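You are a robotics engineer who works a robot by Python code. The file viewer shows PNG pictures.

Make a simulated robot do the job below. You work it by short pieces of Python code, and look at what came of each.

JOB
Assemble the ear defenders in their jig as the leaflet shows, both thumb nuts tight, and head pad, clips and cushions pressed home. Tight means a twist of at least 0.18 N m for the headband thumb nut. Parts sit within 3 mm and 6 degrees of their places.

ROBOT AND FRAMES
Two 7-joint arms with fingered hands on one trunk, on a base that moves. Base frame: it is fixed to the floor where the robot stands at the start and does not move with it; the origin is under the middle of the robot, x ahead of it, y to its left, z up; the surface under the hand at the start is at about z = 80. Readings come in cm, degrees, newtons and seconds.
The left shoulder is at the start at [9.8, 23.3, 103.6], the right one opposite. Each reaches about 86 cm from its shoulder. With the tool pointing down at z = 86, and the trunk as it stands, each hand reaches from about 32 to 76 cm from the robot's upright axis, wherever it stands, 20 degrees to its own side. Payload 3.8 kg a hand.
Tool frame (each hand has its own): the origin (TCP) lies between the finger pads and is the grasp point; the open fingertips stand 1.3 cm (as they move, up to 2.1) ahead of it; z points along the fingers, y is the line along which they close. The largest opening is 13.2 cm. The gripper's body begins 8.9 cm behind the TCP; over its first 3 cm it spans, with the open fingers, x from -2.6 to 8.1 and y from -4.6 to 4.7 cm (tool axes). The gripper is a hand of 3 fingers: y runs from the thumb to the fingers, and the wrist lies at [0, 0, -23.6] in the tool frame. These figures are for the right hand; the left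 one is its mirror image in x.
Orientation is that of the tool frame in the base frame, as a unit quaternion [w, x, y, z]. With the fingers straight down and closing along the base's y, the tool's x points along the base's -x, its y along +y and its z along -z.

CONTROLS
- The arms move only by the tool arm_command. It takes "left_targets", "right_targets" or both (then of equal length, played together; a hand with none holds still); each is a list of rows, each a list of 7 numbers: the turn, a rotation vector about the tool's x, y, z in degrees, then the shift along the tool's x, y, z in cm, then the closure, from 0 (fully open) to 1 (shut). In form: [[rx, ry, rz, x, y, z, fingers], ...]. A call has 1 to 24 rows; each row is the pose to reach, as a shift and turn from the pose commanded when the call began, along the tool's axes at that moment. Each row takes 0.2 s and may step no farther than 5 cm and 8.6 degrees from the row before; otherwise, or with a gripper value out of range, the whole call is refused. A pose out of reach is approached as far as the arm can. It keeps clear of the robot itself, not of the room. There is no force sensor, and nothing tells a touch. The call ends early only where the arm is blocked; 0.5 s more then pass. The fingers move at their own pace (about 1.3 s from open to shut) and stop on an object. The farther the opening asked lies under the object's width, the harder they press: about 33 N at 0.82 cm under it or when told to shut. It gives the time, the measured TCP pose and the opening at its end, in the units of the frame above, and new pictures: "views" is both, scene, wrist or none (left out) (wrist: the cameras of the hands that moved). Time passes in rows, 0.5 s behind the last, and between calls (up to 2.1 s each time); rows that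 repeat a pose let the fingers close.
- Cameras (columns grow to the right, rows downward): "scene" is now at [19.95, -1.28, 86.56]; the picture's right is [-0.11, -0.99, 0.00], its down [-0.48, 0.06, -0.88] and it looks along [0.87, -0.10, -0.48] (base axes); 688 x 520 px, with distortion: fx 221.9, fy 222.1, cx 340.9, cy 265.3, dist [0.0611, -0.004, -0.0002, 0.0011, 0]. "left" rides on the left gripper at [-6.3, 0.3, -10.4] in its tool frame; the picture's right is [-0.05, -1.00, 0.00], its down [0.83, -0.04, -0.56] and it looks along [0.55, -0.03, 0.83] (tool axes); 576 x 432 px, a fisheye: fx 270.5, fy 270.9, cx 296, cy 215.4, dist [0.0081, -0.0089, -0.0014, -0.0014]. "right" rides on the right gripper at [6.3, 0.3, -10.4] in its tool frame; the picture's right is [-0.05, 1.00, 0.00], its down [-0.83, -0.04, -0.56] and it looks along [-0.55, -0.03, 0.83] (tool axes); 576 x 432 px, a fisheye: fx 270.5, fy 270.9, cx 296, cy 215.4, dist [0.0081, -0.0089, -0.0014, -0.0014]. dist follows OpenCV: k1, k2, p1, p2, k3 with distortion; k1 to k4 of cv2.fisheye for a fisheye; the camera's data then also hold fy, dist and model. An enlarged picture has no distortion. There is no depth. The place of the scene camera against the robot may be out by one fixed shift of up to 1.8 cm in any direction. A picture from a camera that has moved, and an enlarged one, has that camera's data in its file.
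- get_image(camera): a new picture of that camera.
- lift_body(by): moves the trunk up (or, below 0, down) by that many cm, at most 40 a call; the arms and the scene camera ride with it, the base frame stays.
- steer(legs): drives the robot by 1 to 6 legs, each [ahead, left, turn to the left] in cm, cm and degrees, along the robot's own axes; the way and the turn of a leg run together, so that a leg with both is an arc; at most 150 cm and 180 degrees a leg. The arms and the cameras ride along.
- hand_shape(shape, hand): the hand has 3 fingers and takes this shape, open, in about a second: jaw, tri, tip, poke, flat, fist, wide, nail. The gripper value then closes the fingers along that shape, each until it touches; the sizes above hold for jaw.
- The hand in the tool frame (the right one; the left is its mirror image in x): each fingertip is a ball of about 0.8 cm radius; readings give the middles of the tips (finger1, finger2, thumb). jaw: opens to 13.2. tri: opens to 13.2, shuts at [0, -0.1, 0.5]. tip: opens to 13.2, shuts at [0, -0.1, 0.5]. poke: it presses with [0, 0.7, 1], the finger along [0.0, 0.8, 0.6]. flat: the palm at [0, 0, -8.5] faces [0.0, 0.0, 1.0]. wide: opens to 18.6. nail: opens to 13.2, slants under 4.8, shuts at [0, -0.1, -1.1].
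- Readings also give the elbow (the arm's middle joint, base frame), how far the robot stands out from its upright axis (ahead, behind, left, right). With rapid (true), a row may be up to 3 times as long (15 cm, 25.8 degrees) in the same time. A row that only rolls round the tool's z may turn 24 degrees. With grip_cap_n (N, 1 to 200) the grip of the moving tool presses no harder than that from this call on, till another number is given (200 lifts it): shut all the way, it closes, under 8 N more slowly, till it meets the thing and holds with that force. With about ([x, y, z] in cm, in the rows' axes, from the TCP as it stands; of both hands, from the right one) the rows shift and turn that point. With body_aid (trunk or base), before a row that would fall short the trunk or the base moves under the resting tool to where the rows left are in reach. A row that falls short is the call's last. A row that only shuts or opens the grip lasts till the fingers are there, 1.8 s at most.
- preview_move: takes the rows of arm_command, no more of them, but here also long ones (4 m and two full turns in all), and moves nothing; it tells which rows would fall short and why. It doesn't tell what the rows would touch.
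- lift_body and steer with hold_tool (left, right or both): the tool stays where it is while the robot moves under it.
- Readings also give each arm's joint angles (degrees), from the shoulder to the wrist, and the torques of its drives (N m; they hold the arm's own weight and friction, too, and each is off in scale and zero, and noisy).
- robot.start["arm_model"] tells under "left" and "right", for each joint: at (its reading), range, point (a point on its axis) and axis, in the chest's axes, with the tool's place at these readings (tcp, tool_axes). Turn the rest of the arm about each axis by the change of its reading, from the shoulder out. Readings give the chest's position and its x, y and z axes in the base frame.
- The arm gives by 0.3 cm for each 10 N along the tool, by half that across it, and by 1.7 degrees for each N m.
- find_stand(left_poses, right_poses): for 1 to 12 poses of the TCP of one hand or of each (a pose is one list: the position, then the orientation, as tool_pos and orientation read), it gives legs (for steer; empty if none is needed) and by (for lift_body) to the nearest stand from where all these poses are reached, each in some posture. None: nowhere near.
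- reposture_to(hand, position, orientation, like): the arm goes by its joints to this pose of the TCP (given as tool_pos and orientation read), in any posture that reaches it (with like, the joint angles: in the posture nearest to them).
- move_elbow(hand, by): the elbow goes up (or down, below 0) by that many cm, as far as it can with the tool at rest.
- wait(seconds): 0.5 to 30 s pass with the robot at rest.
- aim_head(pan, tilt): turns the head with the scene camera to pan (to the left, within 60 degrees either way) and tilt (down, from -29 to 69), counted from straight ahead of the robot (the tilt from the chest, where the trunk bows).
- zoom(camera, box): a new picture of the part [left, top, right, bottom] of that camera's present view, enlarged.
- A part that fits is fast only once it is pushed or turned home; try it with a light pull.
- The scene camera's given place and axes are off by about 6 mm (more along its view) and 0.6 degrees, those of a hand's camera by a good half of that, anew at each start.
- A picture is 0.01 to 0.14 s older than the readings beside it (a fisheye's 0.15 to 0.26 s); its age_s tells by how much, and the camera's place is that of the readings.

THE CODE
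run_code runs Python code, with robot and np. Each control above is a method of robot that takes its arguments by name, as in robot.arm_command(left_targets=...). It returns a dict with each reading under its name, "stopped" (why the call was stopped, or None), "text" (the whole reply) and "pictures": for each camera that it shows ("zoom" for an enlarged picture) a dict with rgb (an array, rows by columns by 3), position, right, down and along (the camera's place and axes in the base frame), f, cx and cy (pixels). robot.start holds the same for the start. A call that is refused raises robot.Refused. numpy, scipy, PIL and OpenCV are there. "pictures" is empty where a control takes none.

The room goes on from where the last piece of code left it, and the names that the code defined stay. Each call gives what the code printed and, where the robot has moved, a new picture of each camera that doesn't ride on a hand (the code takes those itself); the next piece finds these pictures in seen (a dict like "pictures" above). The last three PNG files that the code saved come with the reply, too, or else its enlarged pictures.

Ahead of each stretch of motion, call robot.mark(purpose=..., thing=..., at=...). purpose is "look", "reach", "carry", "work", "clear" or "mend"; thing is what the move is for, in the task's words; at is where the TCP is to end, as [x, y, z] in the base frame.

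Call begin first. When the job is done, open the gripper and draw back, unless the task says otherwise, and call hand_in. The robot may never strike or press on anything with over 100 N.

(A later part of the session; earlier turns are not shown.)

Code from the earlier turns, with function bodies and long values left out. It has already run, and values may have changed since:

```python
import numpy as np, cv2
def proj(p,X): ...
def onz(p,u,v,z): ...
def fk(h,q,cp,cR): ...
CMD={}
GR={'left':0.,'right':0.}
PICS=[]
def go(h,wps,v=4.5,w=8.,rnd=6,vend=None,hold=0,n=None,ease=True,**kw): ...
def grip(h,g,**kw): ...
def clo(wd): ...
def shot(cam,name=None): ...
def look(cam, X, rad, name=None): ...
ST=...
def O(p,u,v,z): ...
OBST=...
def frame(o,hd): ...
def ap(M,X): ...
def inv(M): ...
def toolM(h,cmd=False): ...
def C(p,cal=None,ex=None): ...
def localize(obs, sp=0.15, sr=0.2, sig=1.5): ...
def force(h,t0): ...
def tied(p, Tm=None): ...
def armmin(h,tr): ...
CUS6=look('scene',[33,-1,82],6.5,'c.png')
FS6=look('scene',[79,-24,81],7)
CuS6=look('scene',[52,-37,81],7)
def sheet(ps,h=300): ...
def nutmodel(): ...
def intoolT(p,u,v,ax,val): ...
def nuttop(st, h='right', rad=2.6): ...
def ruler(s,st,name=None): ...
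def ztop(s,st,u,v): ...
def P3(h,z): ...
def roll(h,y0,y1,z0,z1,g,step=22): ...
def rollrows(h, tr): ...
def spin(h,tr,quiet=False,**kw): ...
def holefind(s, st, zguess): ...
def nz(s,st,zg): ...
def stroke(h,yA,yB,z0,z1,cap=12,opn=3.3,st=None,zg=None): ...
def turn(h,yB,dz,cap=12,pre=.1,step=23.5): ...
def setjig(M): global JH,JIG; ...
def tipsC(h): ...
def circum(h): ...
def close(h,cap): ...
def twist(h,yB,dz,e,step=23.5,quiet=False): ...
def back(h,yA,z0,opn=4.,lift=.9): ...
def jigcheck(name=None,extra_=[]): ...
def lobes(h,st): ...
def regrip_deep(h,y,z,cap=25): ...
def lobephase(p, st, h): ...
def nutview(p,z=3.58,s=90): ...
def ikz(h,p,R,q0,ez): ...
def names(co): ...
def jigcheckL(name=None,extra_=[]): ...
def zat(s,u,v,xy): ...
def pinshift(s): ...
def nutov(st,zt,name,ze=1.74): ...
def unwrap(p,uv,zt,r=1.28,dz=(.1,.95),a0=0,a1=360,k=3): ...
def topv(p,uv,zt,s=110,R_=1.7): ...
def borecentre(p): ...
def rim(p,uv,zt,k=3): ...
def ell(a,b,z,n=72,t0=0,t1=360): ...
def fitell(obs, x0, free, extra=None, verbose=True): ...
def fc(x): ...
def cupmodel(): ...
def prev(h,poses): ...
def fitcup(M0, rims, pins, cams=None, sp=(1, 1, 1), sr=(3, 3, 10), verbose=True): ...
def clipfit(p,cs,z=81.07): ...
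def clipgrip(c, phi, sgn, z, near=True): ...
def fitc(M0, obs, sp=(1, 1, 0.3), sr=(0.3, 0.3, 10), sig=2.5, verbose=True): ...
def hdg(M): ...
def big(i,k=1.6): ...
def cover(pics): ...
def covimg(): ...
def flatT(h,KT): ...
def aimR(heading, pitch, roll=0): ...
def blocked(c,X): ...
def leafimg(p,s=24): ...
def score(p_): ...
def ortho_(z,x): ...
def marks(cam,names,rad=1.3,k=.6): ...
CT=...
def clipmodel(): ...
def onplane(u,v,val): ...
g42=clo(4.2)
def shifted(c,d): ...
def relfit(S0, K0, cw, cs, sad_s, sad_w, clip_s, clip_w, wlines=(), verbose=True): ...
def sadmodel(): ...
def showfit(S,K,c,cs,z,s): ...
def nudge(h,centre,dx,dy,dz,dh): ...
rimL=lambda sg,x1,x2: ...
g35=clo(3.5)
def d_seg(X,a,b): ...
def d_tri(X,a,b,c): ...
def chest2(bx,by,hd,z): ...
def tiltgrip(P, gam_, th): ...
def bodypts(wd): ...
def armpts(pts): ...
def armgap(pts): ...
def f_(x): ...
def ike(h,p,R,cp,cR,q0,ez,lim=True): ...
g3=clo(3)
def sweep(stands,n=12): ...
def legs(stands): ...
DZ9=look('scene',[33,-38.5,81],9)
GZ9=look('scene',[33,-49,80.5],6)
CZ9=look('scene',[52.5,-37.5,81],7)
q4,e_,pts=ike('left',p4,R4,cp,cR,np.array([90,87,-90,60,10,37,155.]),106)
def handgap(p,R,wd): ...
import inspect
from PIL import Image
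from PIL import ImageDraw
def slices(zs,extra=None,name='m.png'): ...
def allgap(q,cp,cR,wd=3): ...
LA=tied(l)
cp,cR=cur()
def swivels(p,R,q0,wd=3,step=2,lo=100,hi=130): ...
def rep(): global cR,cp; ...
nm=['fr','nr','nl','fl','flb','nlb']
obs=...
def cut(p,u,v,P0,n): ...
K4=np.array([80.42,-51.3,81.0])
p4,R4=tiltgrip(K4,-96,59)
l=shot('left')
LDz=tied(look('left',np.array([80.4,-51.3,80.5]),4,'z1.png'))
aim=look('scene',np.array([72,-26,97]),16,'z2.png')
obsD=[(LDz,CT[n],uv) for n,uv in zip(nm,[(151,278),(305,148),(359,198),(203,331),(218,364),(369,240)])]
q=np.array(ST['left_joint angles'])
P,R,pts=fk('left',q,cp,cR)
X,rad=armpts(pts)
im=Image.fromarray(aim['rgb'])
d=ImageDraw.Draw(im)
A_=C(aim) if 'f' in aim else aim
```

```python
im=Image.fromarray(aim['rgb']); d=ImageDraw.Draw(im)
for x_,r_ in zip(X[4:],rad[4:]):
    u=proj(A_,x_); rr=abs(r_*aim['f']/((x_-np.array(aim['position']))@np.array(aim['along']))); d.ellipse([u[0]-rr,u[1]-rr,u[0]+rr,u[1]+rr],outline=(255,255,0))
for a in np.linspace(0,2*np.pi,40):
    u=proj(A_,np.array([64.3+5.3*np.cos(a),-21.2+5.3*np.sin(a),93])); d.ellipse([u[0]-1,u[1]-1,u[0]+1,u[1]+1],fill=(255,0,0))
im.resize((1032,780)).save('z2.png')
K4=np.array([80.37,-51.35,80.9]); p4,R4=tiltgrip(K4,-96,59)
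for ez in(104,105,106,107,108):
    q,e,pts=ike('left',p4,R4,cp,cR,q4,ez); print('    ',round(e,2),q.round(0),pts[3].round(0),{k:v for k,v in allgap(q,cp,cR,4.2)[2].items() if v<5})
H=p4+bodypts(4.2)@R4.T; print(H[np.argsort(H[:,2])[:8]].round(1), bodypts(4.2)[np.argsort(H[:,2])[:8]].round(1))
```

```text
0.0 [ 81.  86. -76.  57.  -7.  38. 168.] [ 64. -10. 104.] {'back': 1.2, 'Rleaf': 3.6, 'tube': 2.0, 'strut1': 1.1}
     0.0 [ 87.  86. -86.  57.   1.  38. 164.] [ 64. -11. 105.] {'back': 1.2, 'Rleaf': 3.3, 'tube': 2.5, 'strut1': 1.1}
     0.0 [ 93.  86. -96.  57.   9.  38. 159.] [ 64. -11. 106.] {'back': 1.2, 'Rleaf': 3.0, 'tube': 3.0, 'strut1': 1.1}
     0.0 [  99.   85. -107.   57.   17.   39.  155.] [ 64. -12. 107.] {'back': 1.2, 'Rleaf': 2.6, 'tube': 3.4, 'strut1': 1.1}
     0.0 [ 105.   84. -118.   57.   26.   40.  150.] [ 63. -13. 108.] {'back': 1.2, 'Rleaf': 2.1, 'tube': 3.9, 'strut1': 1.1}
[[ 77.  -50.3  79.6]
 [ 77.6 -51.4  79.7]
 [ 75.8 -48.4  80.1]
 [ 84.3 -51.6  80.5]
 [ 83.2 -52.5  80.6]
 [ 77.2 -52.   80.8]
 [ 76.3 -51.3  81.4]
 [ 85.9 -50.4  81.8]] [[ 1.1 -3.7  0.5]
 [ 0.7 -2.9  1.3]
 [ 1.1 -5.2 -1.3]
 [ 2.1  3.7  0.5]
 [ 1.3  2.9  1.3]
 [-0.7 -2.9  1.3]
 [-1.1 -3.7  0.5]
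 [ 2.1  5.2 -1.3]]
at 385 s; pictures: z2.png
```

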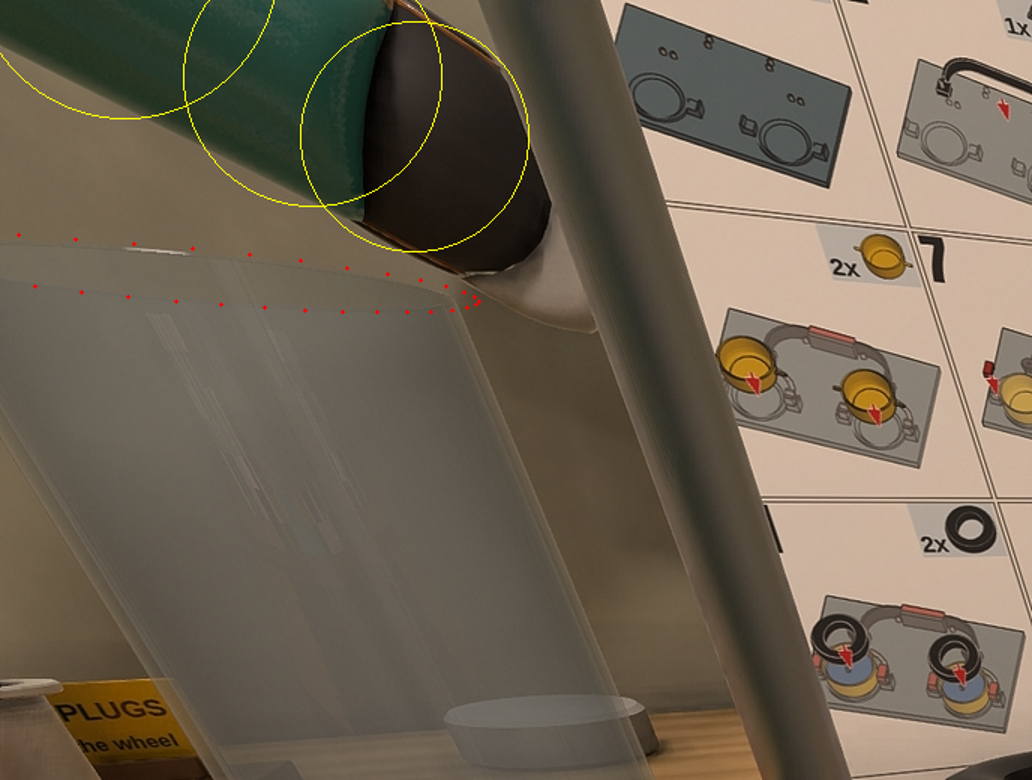

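```python
go('left',[(p4+np.array([.15,1.2,2.8]),R4,g42),(p4+np.array([.05,.3,1.0]),R4,g42)],v=1.3,hold=2); rep(); tq0=ST['left_joint torques']
l=shot('left'); Image.fromarray(l['rgb']).resize((1152,864)).save('l.png'); LE=tied(l); LEz=tied(look('left',np.array([80.4,-51.3,81]),4,'z1.png'))
aim=look('scene',np.array([72,-26,95]),16,'z2.png')
```

```text
left [ 80.25 -51.04  82.71] yaw -112.1 z [-0.089 -0.856 -0.509] w 4.04 | off [-0.01 -0.07  0.1 ] [-0.44 -0.05 -0.02]
   q [82.0, 87.0, -76.4, 58.2, -6.0, 37.9, 168.2] tq [8.97, 11.77, 6.74, -1.6, 0.46, -0.15, -0.19] elb [63.8, -9.61, 104.82]
   t 387.1 base [6.31, -8.0, -66.0] chest [8.15, -12.32, 105.26] out [72.8, 28.0, 66.1, 54.3] stopped None
None [80.25, -51.04, 82.71] q [ 82.  87. -76.  58.  -6.  38. 168.] elbow [63.8, -9.61, 104.82] chest [8.15, -12.32, 105.26] {'back': 1.3, 'Rleaf': 3.6, 'tube': 2.8, 'rods': 7.5, 'strut1': 1.3}
at 387 s; pictures: scene, l.png, z1.png, z2.png
```

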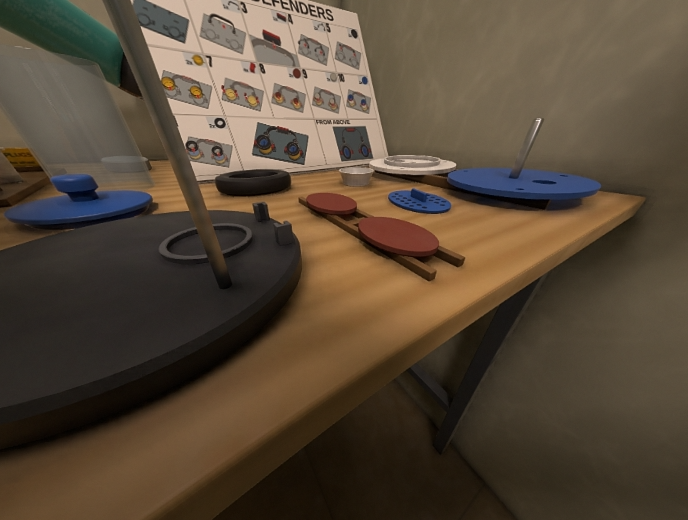

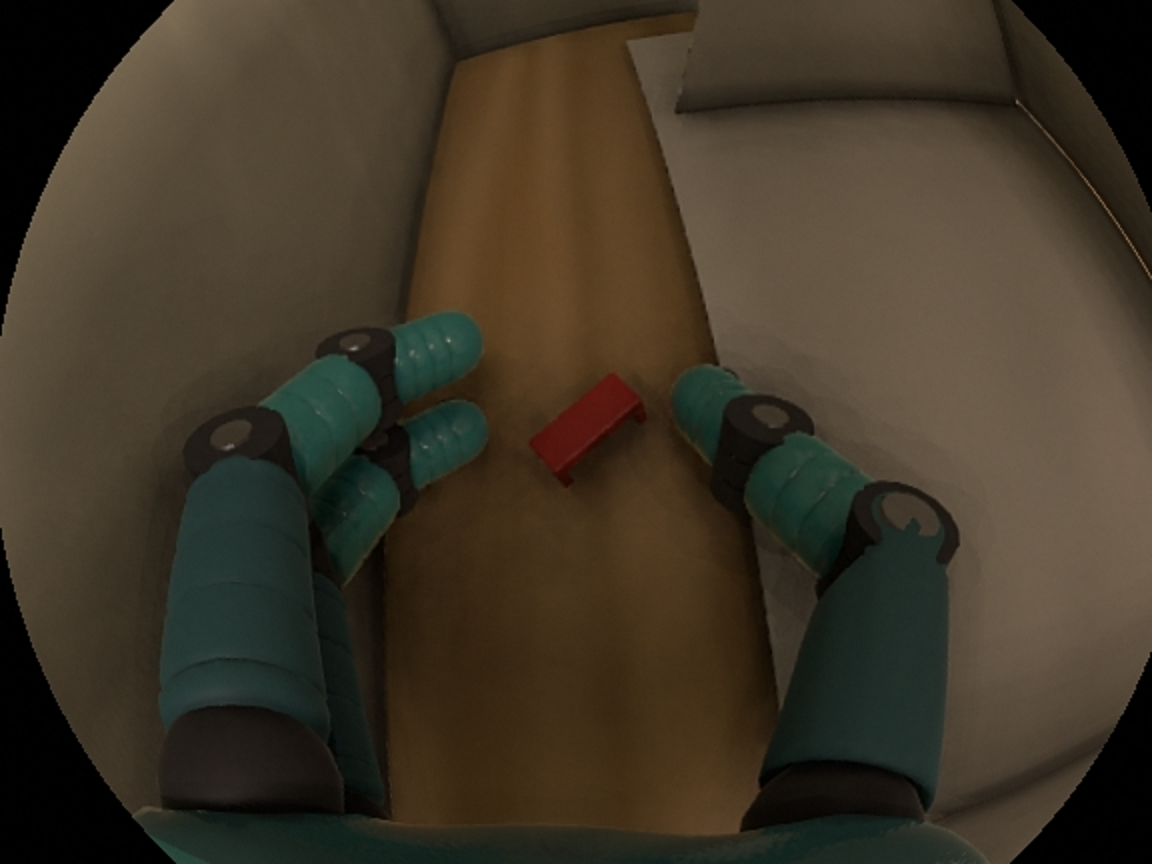

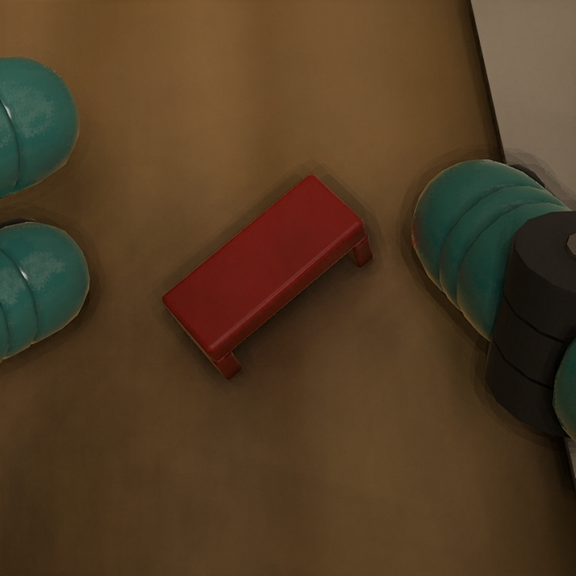

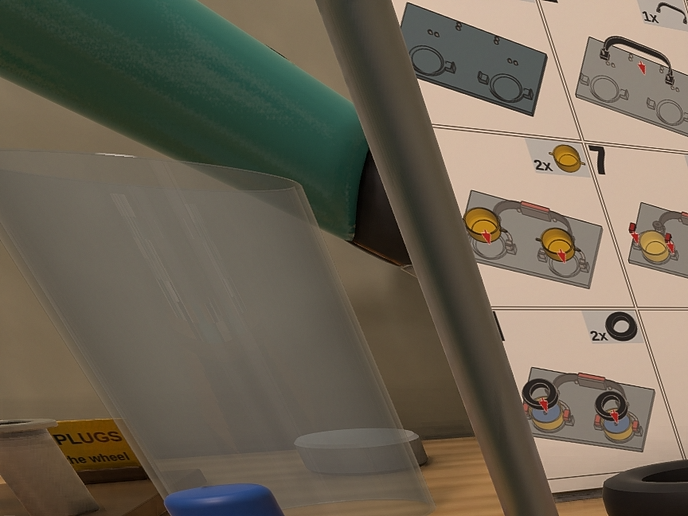

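```python
obsE=[(LEz,CT[n],uv) for n,uv in zip(nm,[(163,299),(313,173),(364,223),(213,356),(228,380),(373,259)])]
M4=fitc(frame([80.4,-51.3,80],27),obsE,sp=(1,1,.6)); M4=fitc(frame([80.4,-51.3,80],27),obsE+obsD,sp=(1,1,.6)); M4=fitc(frame([80.4,-51.3,80],27),obsE+obsD+obs[:6],sp=(1,1,.6))
Tm=toolM('left',True); tips=ap(Tm,np.array(ST['left_fingertips'])); print(tips.round(2), (tips[1]+tips[2])/2, CMD['left'][0],p4)
im=Image.fromarray(LEz['rgb']); d=ImageDraw.Draw(im)
for x_ in tips:
    u=proj(LEz,x_); rr=abs(.8*LEz['f']/((x_-np.array(LEz['position']))@np.array(LEz['along']))); d.ellipse([u[0]-rr,u[1]-rr,u[0]+rr,u[1]+rr],outline=(255,255,0))
im.save('z1.png')
```

```text
fit [-0.12 -0.07 -0.32  0.01 -0.04 -0.37] +- [0.02 0.06 0.12 0.3  0.3  0.62] res [1.1 1.6 2.6 1.3 1.8 2.4] -> [ 80.32 -51.42  79.68] hd 26.6
fit [-0.11 -0.11 -0.36  0.09 -0.07 -0.48] +- [0.02 0.04 0.09 0.29 0.29 0.44] res [2.4 3.  2.1 3.1 1.1 2.8 1.1 1.3 4.5 3.4 2.2 3.8] -> [ 80.35 -51.45  79.64] hd 26.5
fit [-0.07 -0.06 -0.21  0.09 -0.11 -0.3 ] +- [0.01 0.03 0.05 0.29 0.28 0.4 ] res [5.2 4.3 1.5 5.2 1.7 3.4 1.7 0.6 3.3 3.2 0.7 4.6 2.4 4.  4.7 3.3 3.4 5. ] -> [ 80.36 -51.38  79.79] hd 26.7
[[ 82.49 -52.75  83.98]
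 [ 83.34 -51.64  81.97]
 [ 77.36 -50.56  81.67]] [ 80.35257275 -51.10053464  81.82062862] [ 80.26210452 -50.97009928  82.61069325] [ 80.21210452 -51.27009928  81.61069325]
at 387 s; pictures: z1.png
```

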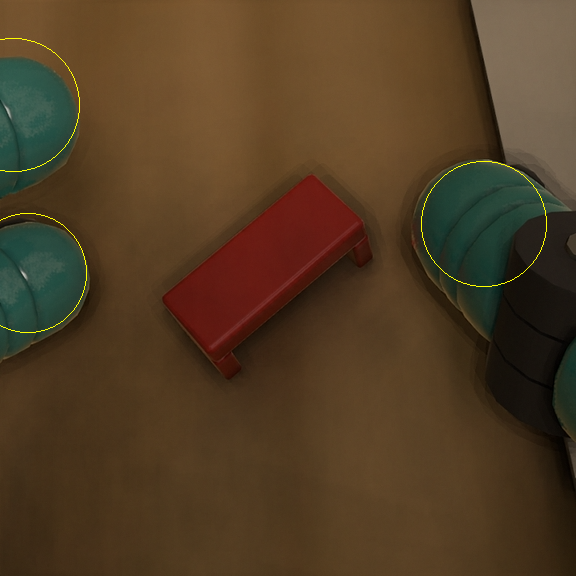

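```python
pg=CMD['left'][0]+np.array([-.02,-.38,-1.08])
go('left',[(pg,R4,g42)],v=.6,hold=1); F=force('left',tq0)
grip('left',clo(.4),grip_cap_n=6); rep(); print(ST['left_gripper_width'],ST['left_fingertips'])
LFz=tied(look('left',np.array([80.4,-51.3,80.8]),4,'z1.png'))
```

```text
left [ 80.18 -51.31  81.96] yaw -112.1 z [-0.089 -0.856 -0.509] w 4.06 | off [-0.06  0.04  0.43] [-0.44 -0.05 -0.02]
   q [81.3, 85.6, -76.1, 56.9, -5.6, 37.9, 167.3] tq [7.62, 10.22, 4.41, -1.57, -0.31, -0.29, -0.26] elb [63.93, -10.0, 103.92]
   t 388.6 base [6.31, -8.0, -66.0] chest [8.1, -12.3, 105.27] out [73.1, 28.0, 65.9, 54.4] stopped None
   push on the world ~ [ 1. -0. -5.] N; dtq [-1.35 -1.55 -2.33  0.03 -0.77 -0.14 -0.07]
left [ 80.3  -51.46  81.73] yaw -112.3 z [-0.085 -0.856 -0.509] w 1.01 | off [ 0.06 -0.11  0.2 ] [-0.43 -0.49  0.05]
   q [81.3, 85.6, -76.1, 57.0, -5.7, 37.6, 167.0] tq [7.31, 9.67, 5.28, -1.28, 0.07, 0.14, -0.12] elb [63.93, -10.0, 103.92]
   t 389.9 base [6.31, -8.0, -66.0] chest [8.14, -12.32, 105.26] out [72.2, 28.0, 65.9, 54.3] stopped None
None [80.3, -51.46, 81.73] q [ 81.  86. -76.  57.  -6.  38. 167.] elbow [63.93, -10.0, 103.92] chest [8.14, -12.32, 105.26] {'back': 1.9, 'Rleaf': 3.5, 'tube': 2.0, 'rods': 7.5, 'strut1': 1.1}
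1.01 [[-1.16, 1.08, 0.47], [1.15, 1.44, 0.62], [-0.02, -1.29, 0.43]]
at 390 s; pictures: scene, z1.png
```

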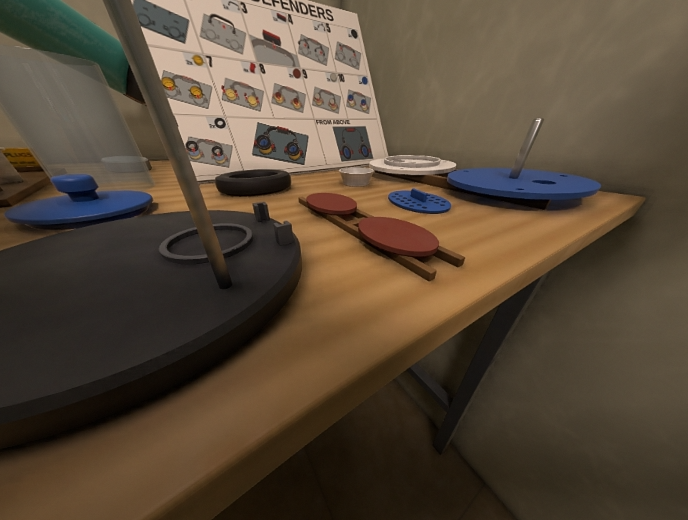

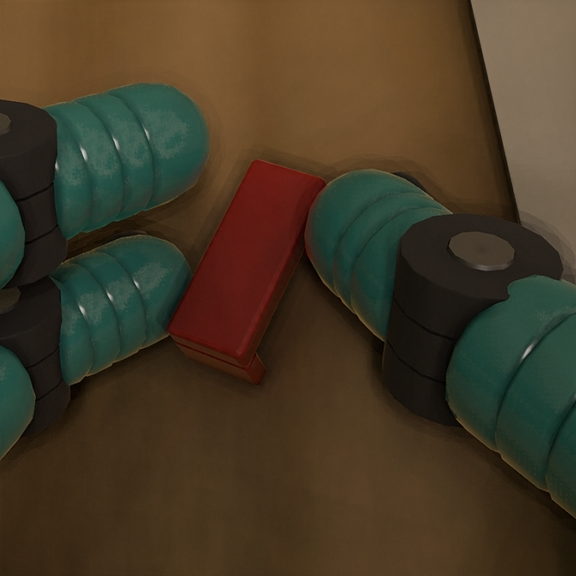

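```python
r=robot.get_image(camera='left'); print(r['text'][:600])
LFz=tied(look('left',np.array([80.4,-51.3,80.8]),3,'z1.png'))
```

```text
taken
at 390 s; pictures: z1.png
```

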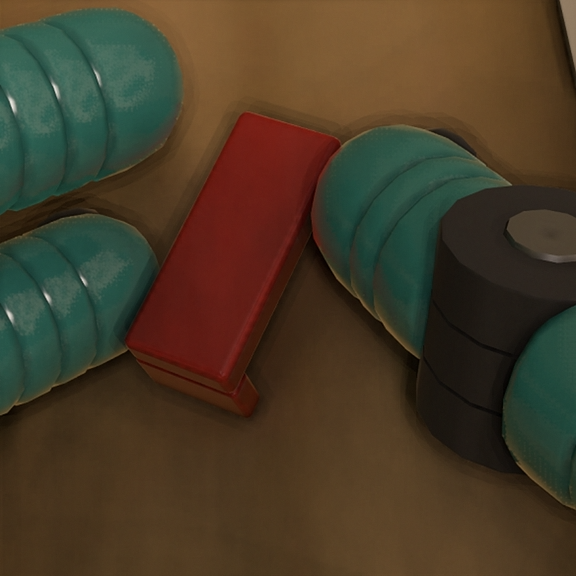

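```python
robot.mark(purpose='carry',thing='clip',at=[76.,-21.,100.5])
gk=GR['left']
go('left',[(pg+np.array([.03,.2,.8]),R4,gk),(pg+np.array([.15,1.2,2.8]),R4,gk)],v=.9,hold=2); rep(); print(ST['left_gripper_width'],ST['left_fingertips'])
Tm=toolM('left',True); LGz=tied(look('left',ap(Tm,np.array([.6,0,.45])),3,'z1.png'))
```

```text
left [ 80.42 -50.25  84.45] yaw -112.1 z [-0.091 -0.855 -0.51 ] w 0.69 | off [ 0.03 -0.1   0.12] [-0.32 -0.03 -0.11]
   q [83.2, 89.7, -76.9, 60.6, -7.2, 38.1, 170.0] tq [8.76, 10.51, 6.99, -2.56, 0.52, -0.05, -0.13] elb [64.11, -8.51, 105.65]
   t 391.4 base [6.31, -8.0, -66.0] chest [8.15, -12.33, 105.26] out [71.1, 28.0, 66.6, 54.3] stopped None
None [80.42, -50.25, 84.45] q [ 83.  90. -77.  61.  -7.  38. 170.] elbow [64.11, -8.51, 105.65] chest [8.15, -12.33, 105.26] {'back': 2.0, 'Rleaf': 3.6, 'tube': 4.3, 'rods': 7.5, 'strut1': 1.6}
0.69 [[-1.23, 0.72, 0.42], [1.2, 1.13, 0.44], [0.02, -1.17, 0.42]]
at 391 s; pictures: scene, z1.png
```

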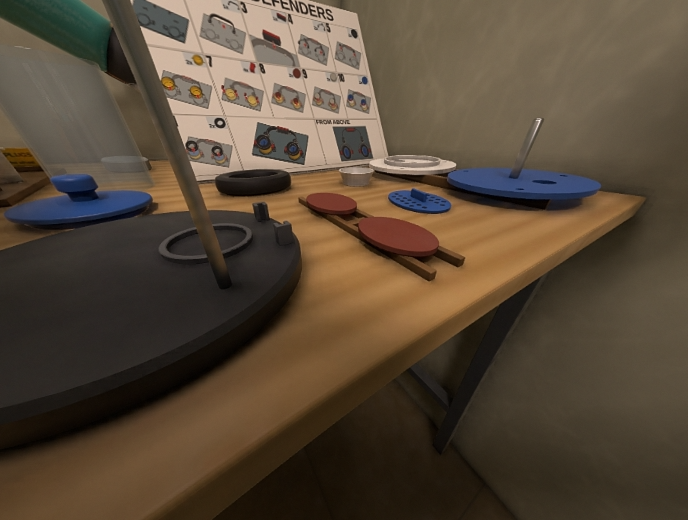

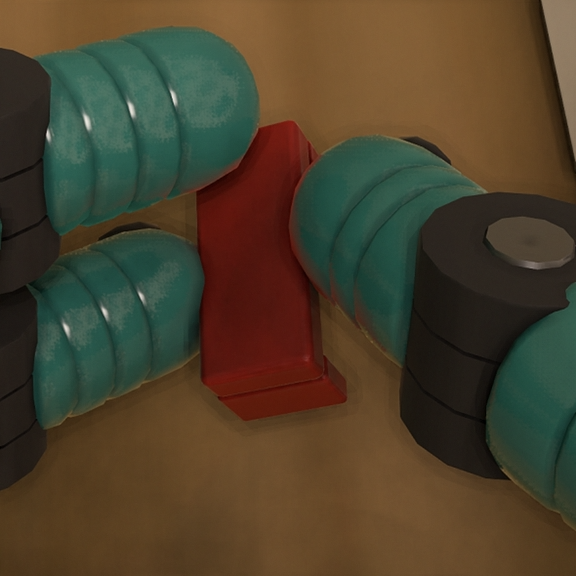

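```python
W=[(np.array(p,float),R4,gk) for p in [(80.7,-48,87.3),(81.1,-44.5,90.3),(81.4,-39,93.5),(81.5,-35.5,95.2),(80.6,-31,97.3),(78.3,-24.5,99.7)]]
go('left',W,v=2.6,rnd=3,hold=2); rep(); print(ST['left_gripper_width'],ST['left_fingertips'])
Tm=toolM('left',True); LHz=tied(look('left',ap(Tm,np.array([.6,0,.45])),3,'z1.png')); l=shot('left'); Image.fromarray(l['rgb']).resize((1152,864)).save('l.png'); LH=tied(l)
```

```text
left [ 78.4  -24.64  99.64] yaw -112.1 z [-0.091 -0.855 -0.51 ] w 0.59 | off [ 0.1  -0.14 -0.06] [-0.32 -0.03 -0.11]
   q [84.5, 134.4, -87.0, 86.4, 6.7, 56.6, 161.6] tq [0.02, 8.32, 6.95, -3.81, 0.61, 0.09, -0.19] elb [55.08, 9.79, 119.55]
   t 394.7 base [6.31, -8.0, -66.0] chest [8.22, -12.32, 105.05] out [47.2, 28.0, 74.8, 54.3] stopped None
None [78.4, -24.64, 99.64] q [ 84. 134. -87.  86.   7.  57. 162.] elbow [55.08, 9.79, 119.55] chest [8.22, -12.32, 105.05] {'back': 7.4, 'Lleaf': 6.2, 'Rleaf': 6.4, 'tube': 8.3, 'rods': 7.3}
0.59 [[-1.23, 0.72, 0.42], [1.23, 1.21, 0.6], [-0.04, -1.04, 0.41]]
at 395 s; pictures: scene, z1.png, l.png
```

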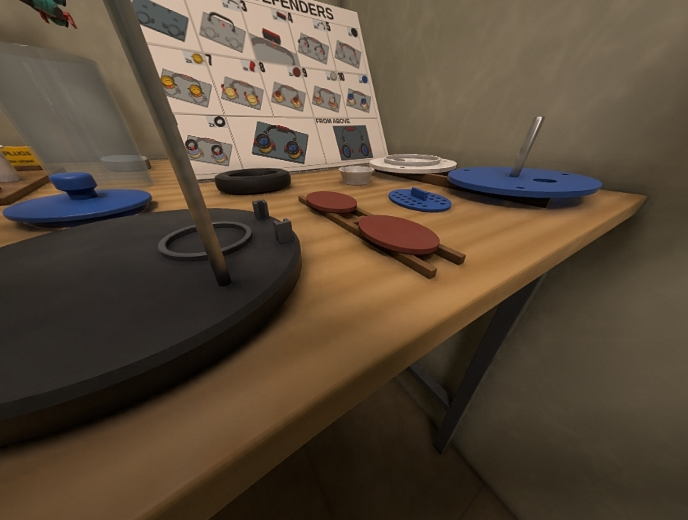

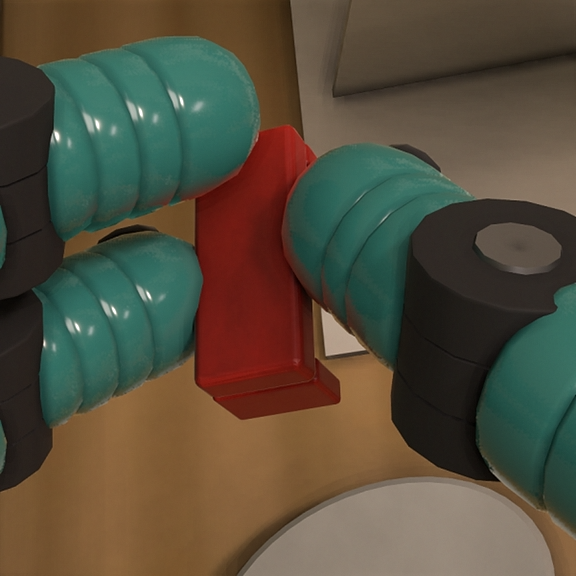

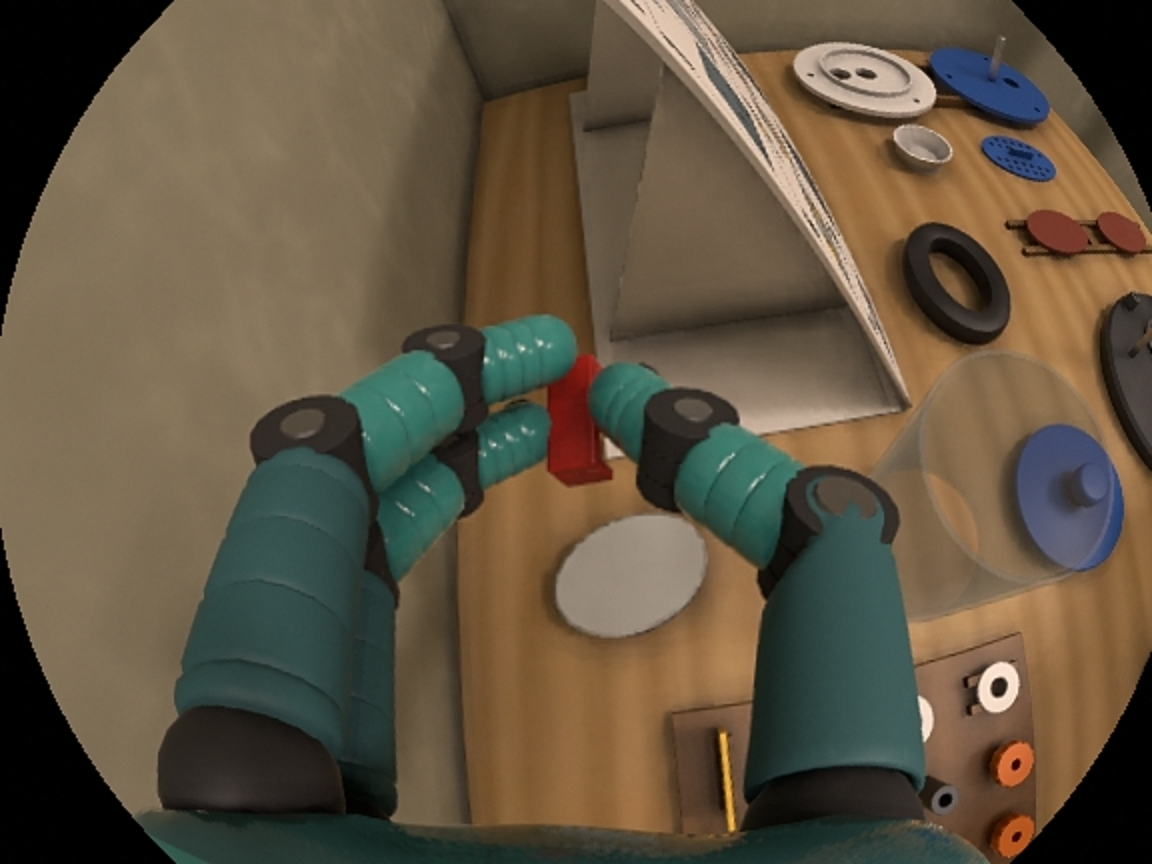

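```python
obsH=[(LHz,CT[n],uv) for n,uv in [('fl',(306,367)),('fr',(197,384)),('nl',(291,126)),('flb',(340,402)),('frb',(243,419))]]
c0=ap(Tm,np.array([.6,0,.45]))
M0=frame(c0-np.array([0,0,.9]),84)
Mh=fitc(M0,obsH,sp=(1,1,1),sr=(30,30,30)); print(Mh.round(2)); CH=inv(Tm)@Mh; print(CH.round(2)); print('tips in clip frame',ap(inv(CH),np.array(ST['left_fingertips'])).round(2))
FZ=tied(look('left',np.array([79.7,-24.4,80.8]),6,'z2.png'))
DZ=tied(look('left',np.array([33,-39,81]),12,'z3.png'))
```

```text
fit [-0.14  0.1  -0.27 11.12 -1.75 -3.85] +- [0.06 0.03 0.11 1.37 1.24 0.73] res [1.6 3.3 1.7 3.1 2.7] -> [ 78.34 -24.73  97.81] hd 80.0
[[ 1.700e-01 -9.700e-01  1.900e-01  7.834e+01]
 [ 9.800e-01  1.700e-01 -6.000e-02 -2.473e+01]
 [ 2.000e-02  1.900e-01  9.800e-01  9.781e+01]
 [ 0.000e+00  0.000e+00  0.000e+00  1.000e+00]]
[[ 0.49 -0.4  -0.77  1.47]
 [-0.07 -0.9   0.42 -0.35]
 [-0.87 -0.15 -0.47  1.17]
 [ 0.    0.    0.    1.  ]]
tips in clip frame [[-0.75  0.22  2.89]
 [ 0.27 -1.23  1.11]
 [-0.04  1.34  1.23]]
at 395 s; pictures: z2.png, z3.png
```

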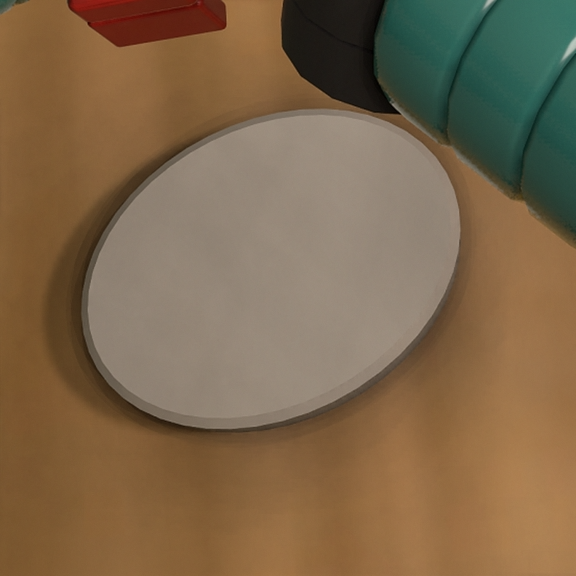

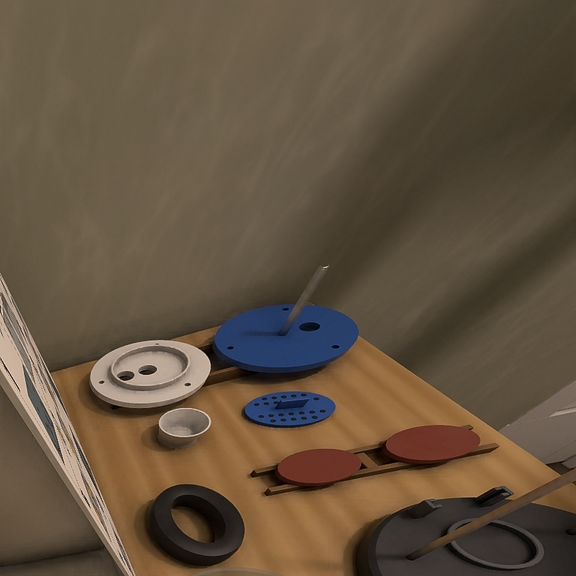

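```python
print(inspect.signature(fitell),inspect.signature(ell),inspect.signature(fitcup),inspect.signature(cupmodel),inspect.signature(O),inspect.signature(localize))
Image.fromarray(DZ9['rgb']).resize((1032,780)).save('z1.png'); Image.fromarray(GZ9['rgb']).resize((1032,780)).save('z2.png'); Image.fromarray(CZ9['rgb']).resize((1032,780)).save('z3.png')
```

```text
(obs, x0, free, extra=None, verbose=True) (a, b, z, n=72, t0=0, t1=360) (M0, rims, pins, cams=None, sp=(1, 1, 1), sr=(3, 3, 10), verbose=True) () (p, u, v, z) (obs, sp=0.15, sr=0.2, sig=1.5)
at 395 s; pictures: z1.png, z2.png, z3.png
```

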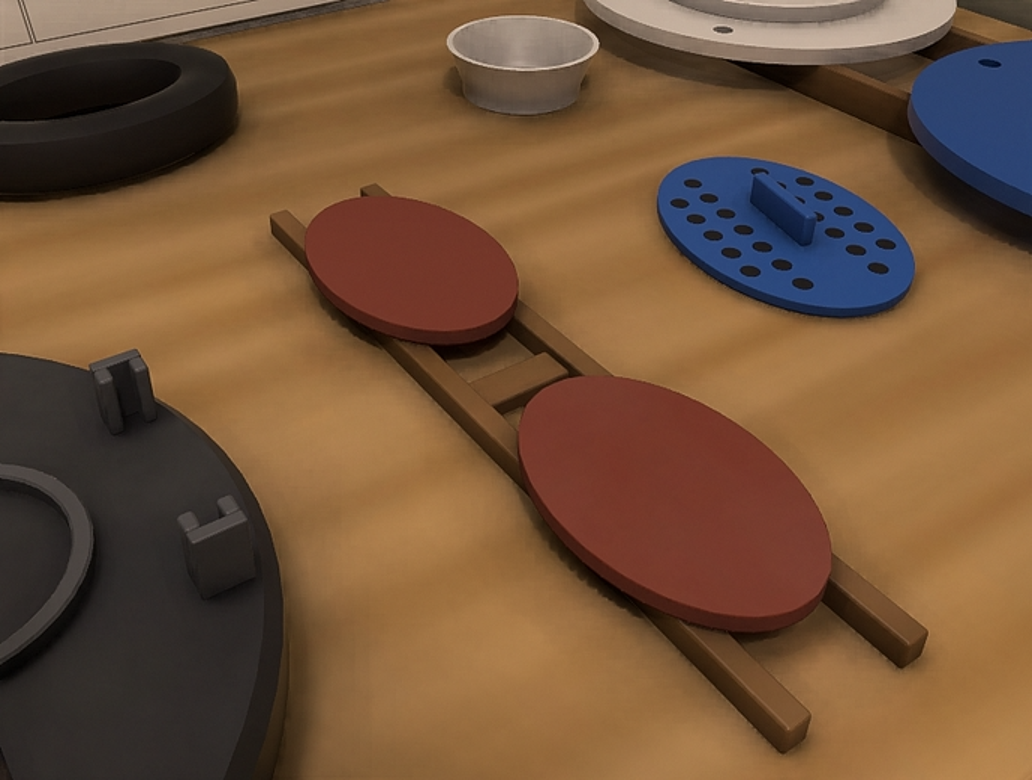

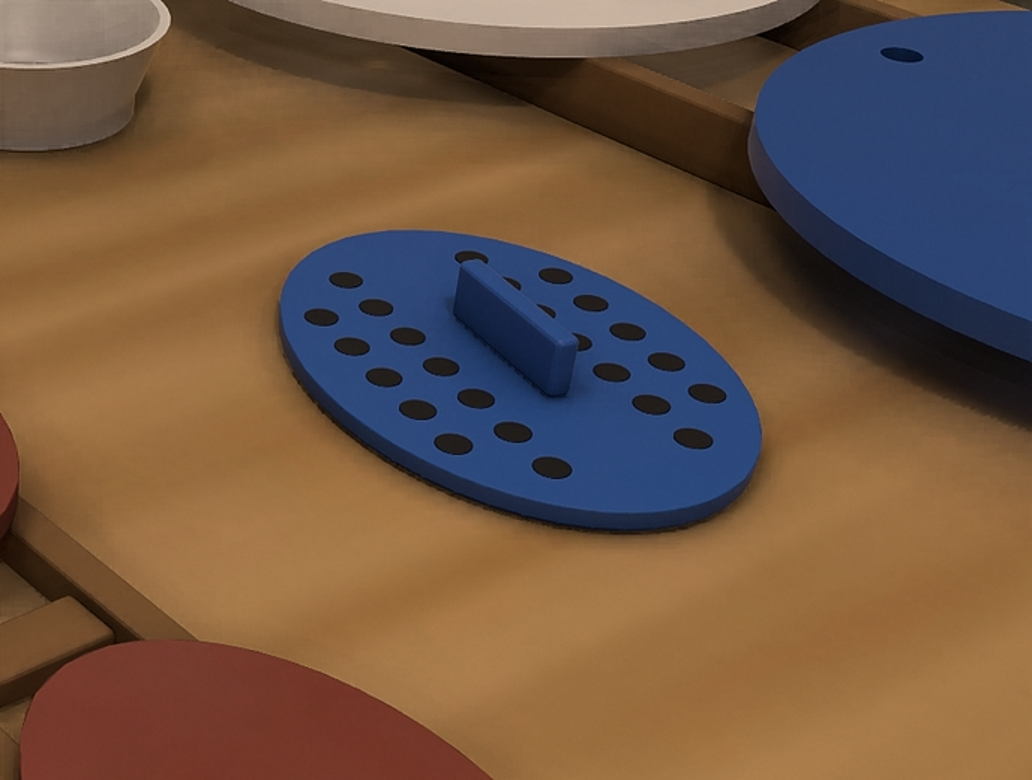

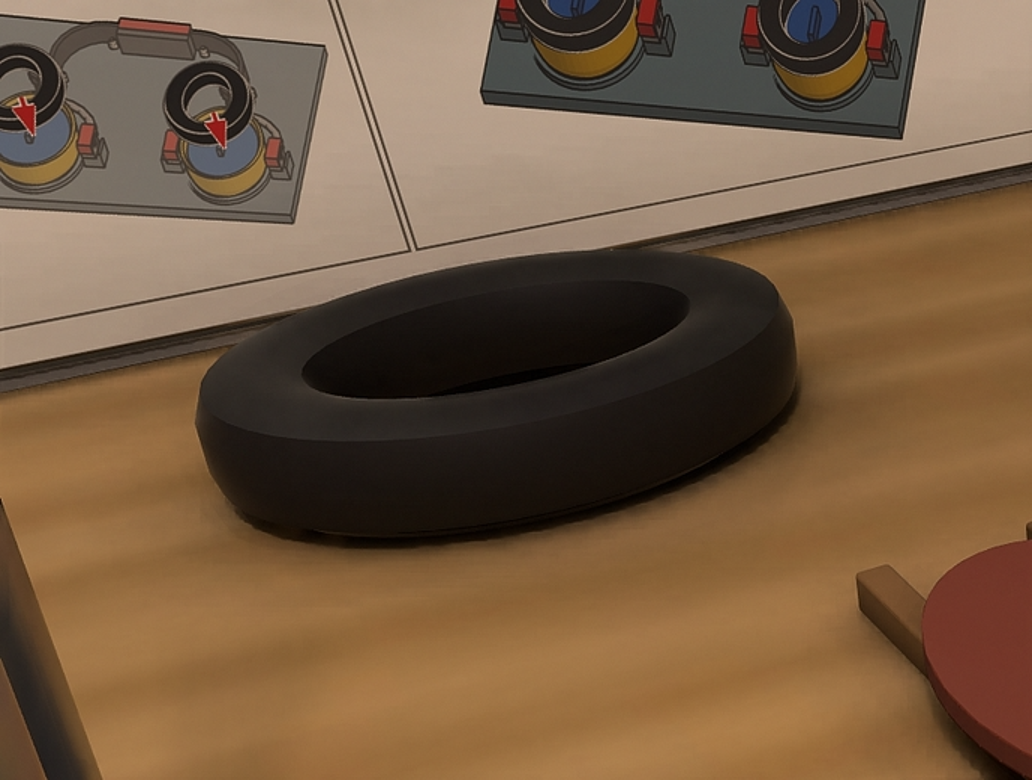

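```python
import cv2
def pell(cam,uv,z,s=1.,v=True):
    P=np.array([onz(cam,u/s,w/s,z) for u,w in uv]); (cx,cy),(A,B),an=cv2.fitEllipse((P[:,:2]*100).astype('float32'))
    if A<B: A,B,an=B,A,an+90
    an=(an+90)%180-90; out=(round(cx/100,2),round(cy/100,2),z,round(A/200,2),round(B/200,2),round(an,1))
    if v: print(out)
    return out
pell(DZ9,[(519,450),(530,405),(560,381),(600,375),(660,386),(730,420),(790,470),(825,525),(831,565),(815,598),(780,614),(735,617),(680,603),(620,573),(565,527),(530,483)],80.9,1.5)
pell(DZ9,[(305,245),(315,215),(345,198),(385,195),(440,207),(490,235),(517,275),(512,305),(485,325),(440,332),(385,321),(335,291)],80.9,1.5)
pell(FZ,[(81,305),(100,235),(160,168),(240,122),(325,108),(400,124),(445,165),(461,225),(440,295),(390,355),(320,402),(240,427),(170,424),(110,385)],81.2)
pell(GZ9,[(279,310),(295,265),(340,237),(400,230),(480,238),(580,268),(670,317),(740,380),(762,440),(740,485),(690,510),(620,514),(540,500),(450,466),(360,410),(300,355)],80.3,1.5)
print('rail end',onz(DZ9,785/1.5,752/1.5,80),[ (z,onz(DZ9,790/1.5,725/1.5,z).round(2)) for z in(80.4,80.5,80.6,80.7)])
print('damper edge',[ (z,onz(DZ9,750/1.5,632/1.5,z).round(2)) for z in(80.5,80.6)],[ (z,onz(DZ9,752/1.5,617/1.5,z).round(2)) for z in(80.8,80.9,81)])
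print('tab',onz(GZ9,557/1.5,397/1.5,80.3),onz(GZ9,455/1.5,315/1.5,80.3),[ (z,onz(GZ9,565/1.5,345/1.5,z).round(2)) for z in(81.1,81.3,81.5)])
pell(CZ9,[(302,372),(330,345),(420,310),(520,288),(610,281),(670,288),(689,305),(660,332),(580,364),(480,390),(390,400),(325,392)],81.9,1.5)
pell(CZ9,[(200,400),(215,420),(280,438),(380,441),(500,428),(620,395),(720,352),(778,300),(750,266),(650,250),(550,255),(430,276),(310,315),(225,358)],81.7,1.5)
Image.fromarray(CuS6['rgb']).resize((1032,780)).save('z1.png'); Image.fromarray(FS6['rgb']).resize((1032,780)).save('z2.png'); Image.fromarray(CUS6['rgb']).resize((1032,780)).save('z3.png')
```

```text
(28.49, -38.59, 80.9, 3.85, 2.57, -9.4)
(39.03, -40.13, 80.9, 3.98, 2.56, -9.4)
(79.67, -24.06, 81.2, 4.41, 3.09, 12.6)
(33.91, -50.49, 80.3, 4.76, 3.28, -21.8)
rail end [ 23.45566279 -35.84964441  80.        ] [(80.4, array([ 23.58, -36.06,  80.4 ])), (80.5, array([ 23.55, -35.99,  80.5 ])), (80.6, array([ 23.52, -35.92,  80.6 ])), (80.7, array([ 23.49, -35.85,  80.7 ]))]
damper edge [(80.5, array([ 25.14, -37.05,  80.5 ])), (80.6, array([ 25.1 , -36.97,  80.6 ]))] [(80.8, array([ 25.19, -37.12,  80.8 ])), (80.9, array([ 25.15, -37.04,  80.9 ])), (81, array([ 25.11, -36.96,  81.  ]))]
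tab [ 32.6011995 -49.9186298  80.3      ] [ 35.29375574 -50.94228355  80.3       ] [(81.1, array([ 32.75, -50.12,  81.1 ])), (81.3, array([ 32.56, -49.79,  81.3 ])), (81.5, array([ 32.38, -49.45,  81.5 ]))]
(54.08, -37.49, 81.9, 3.57, 2.26, 87.7)
(54.52, -37.71, 81.7, 5.39, 3.96, -88.9)
at 395 s; pictures: z1.png, z2.png, z3.png
```

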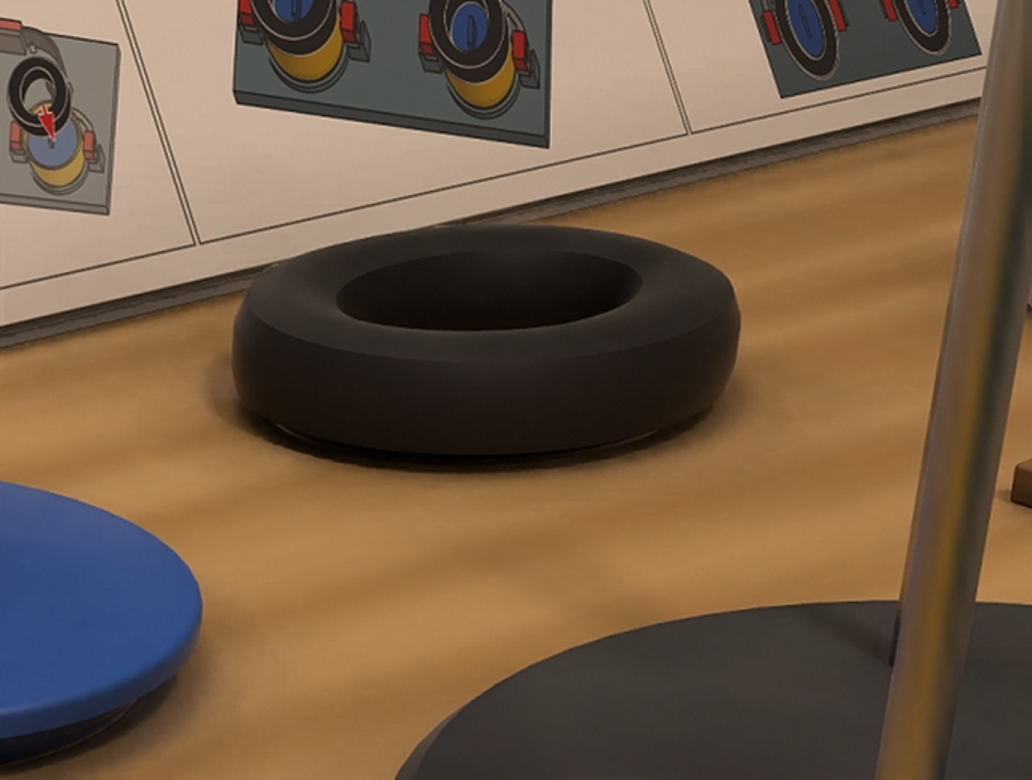

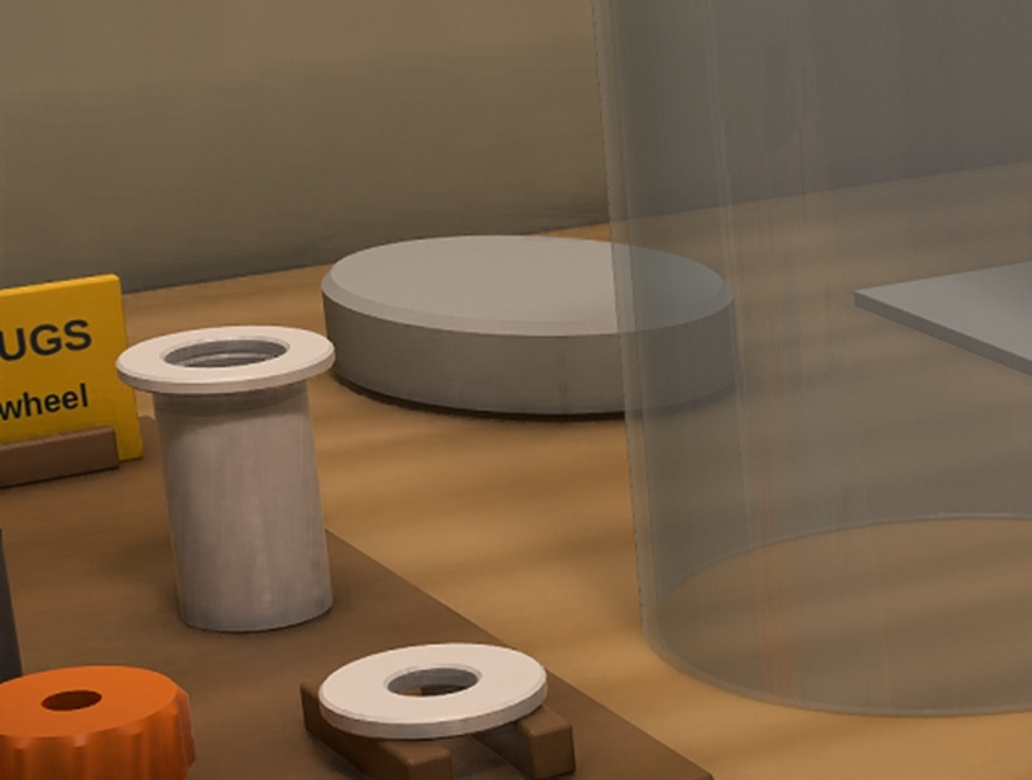

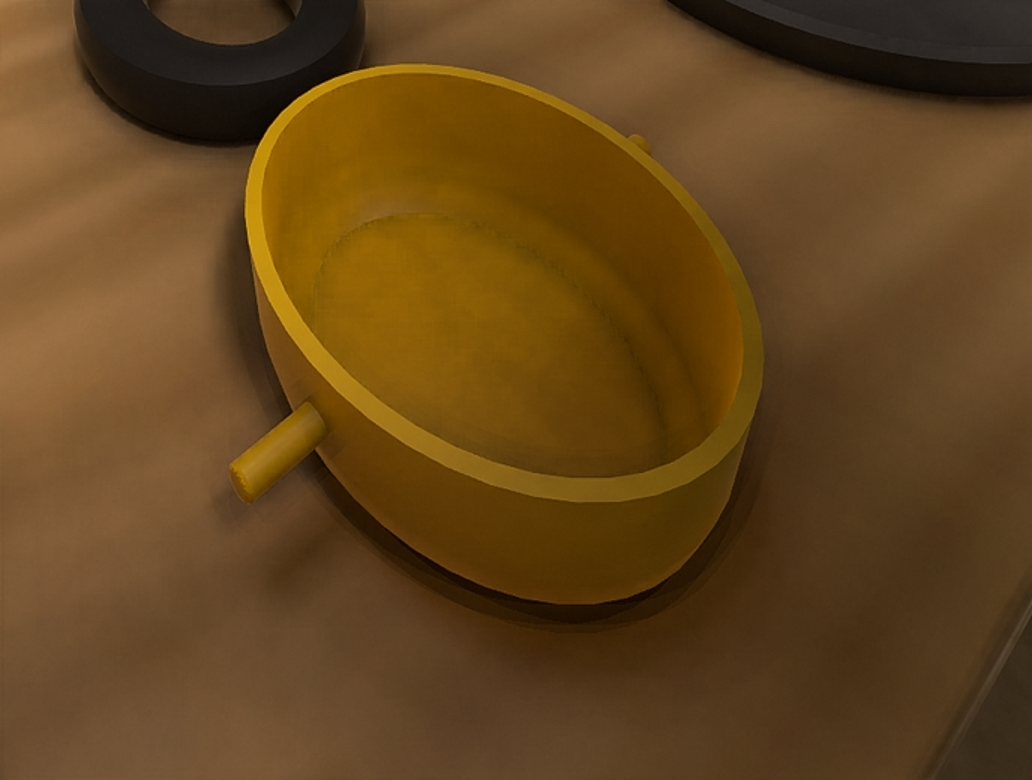

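```python
def orthoimg(cam,x0,x1,y0,y1,z=80,s=8):
    ys,xs=np.meshgrid(np.arange(y1,y0,-1/s),np.arange(x1,x0,-1/s)); X=np.c_[xs.ravel(),ys.ravel(),np.full(xs.size,z)]
    uv=np.array(proj(cam,X)).reshape(-1,2); im=cv2.remap(np.ascontiguousarray(cam['rgb']),uv[:,0].reshape(xs.shape).astype('float32'),uv[:,1].reshape(xs.shape).astype('float32'),cv2.INTER_CUBIC)
    im=Image.fromarray(im); d=ImageDraw.Draw(im)
    for v in range(int(np.ceil(x0/10))*10,int(x1),10): d.line([(0,(x1-v)*s),(im.width,(x1-v)*s)],fill=(255,255,0)); d.text((2,(x1-v)*s),'x%d'%v,fill=(255,255,255))
    for v in range(int(np.ceil(y0/10))*10,int(y1),10): d.line([((y1-v)*s,0),((y1-v)*s,im.height)],fill=(255,255,0)); d.text(((y1-v)*s+2,2),'y%d'%v,fill=(255,255,255))
    return im
orthoimg(LA,20,95,-70,20).save('m.png')
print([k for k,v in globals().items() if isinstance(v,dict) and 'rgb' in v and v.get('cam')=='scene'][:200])
print(len(PICS) if 'PICS' in globals() else None)
for P in [(0,60,110),(20,60,110),(-10,55,110),(40,60,100)]: print(P,OBST['lwall'](np.array([P],float)))
print(list(robot.start['pictures'].keys()))
```

```text
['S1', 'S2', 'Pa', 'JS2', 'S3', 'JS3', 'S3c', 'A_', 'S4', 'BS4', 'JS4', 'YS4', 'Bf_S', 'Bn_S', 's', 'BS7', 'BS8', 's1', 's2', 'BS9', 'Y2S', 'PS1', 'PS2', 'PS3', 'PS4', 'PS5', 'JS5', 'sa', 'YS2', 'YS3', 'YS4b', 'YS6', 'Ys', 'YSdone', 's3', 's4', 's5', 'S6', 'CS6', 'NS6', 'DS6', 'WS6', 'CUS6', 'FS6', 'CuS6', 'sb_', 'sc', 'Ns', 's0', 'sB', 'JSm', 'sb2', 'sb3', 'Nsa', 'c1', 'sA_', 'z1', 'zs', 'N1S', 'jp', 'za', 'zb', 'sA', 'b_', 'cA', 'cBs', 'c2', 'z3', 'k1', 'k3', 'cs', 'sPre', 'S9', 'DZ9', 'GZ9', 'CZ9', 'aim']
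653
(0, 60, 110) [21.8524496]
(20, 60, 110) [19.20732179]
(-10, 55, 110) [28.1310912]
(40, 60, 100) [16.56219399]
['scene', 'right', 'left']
at 395 s; pictures: m.png
```

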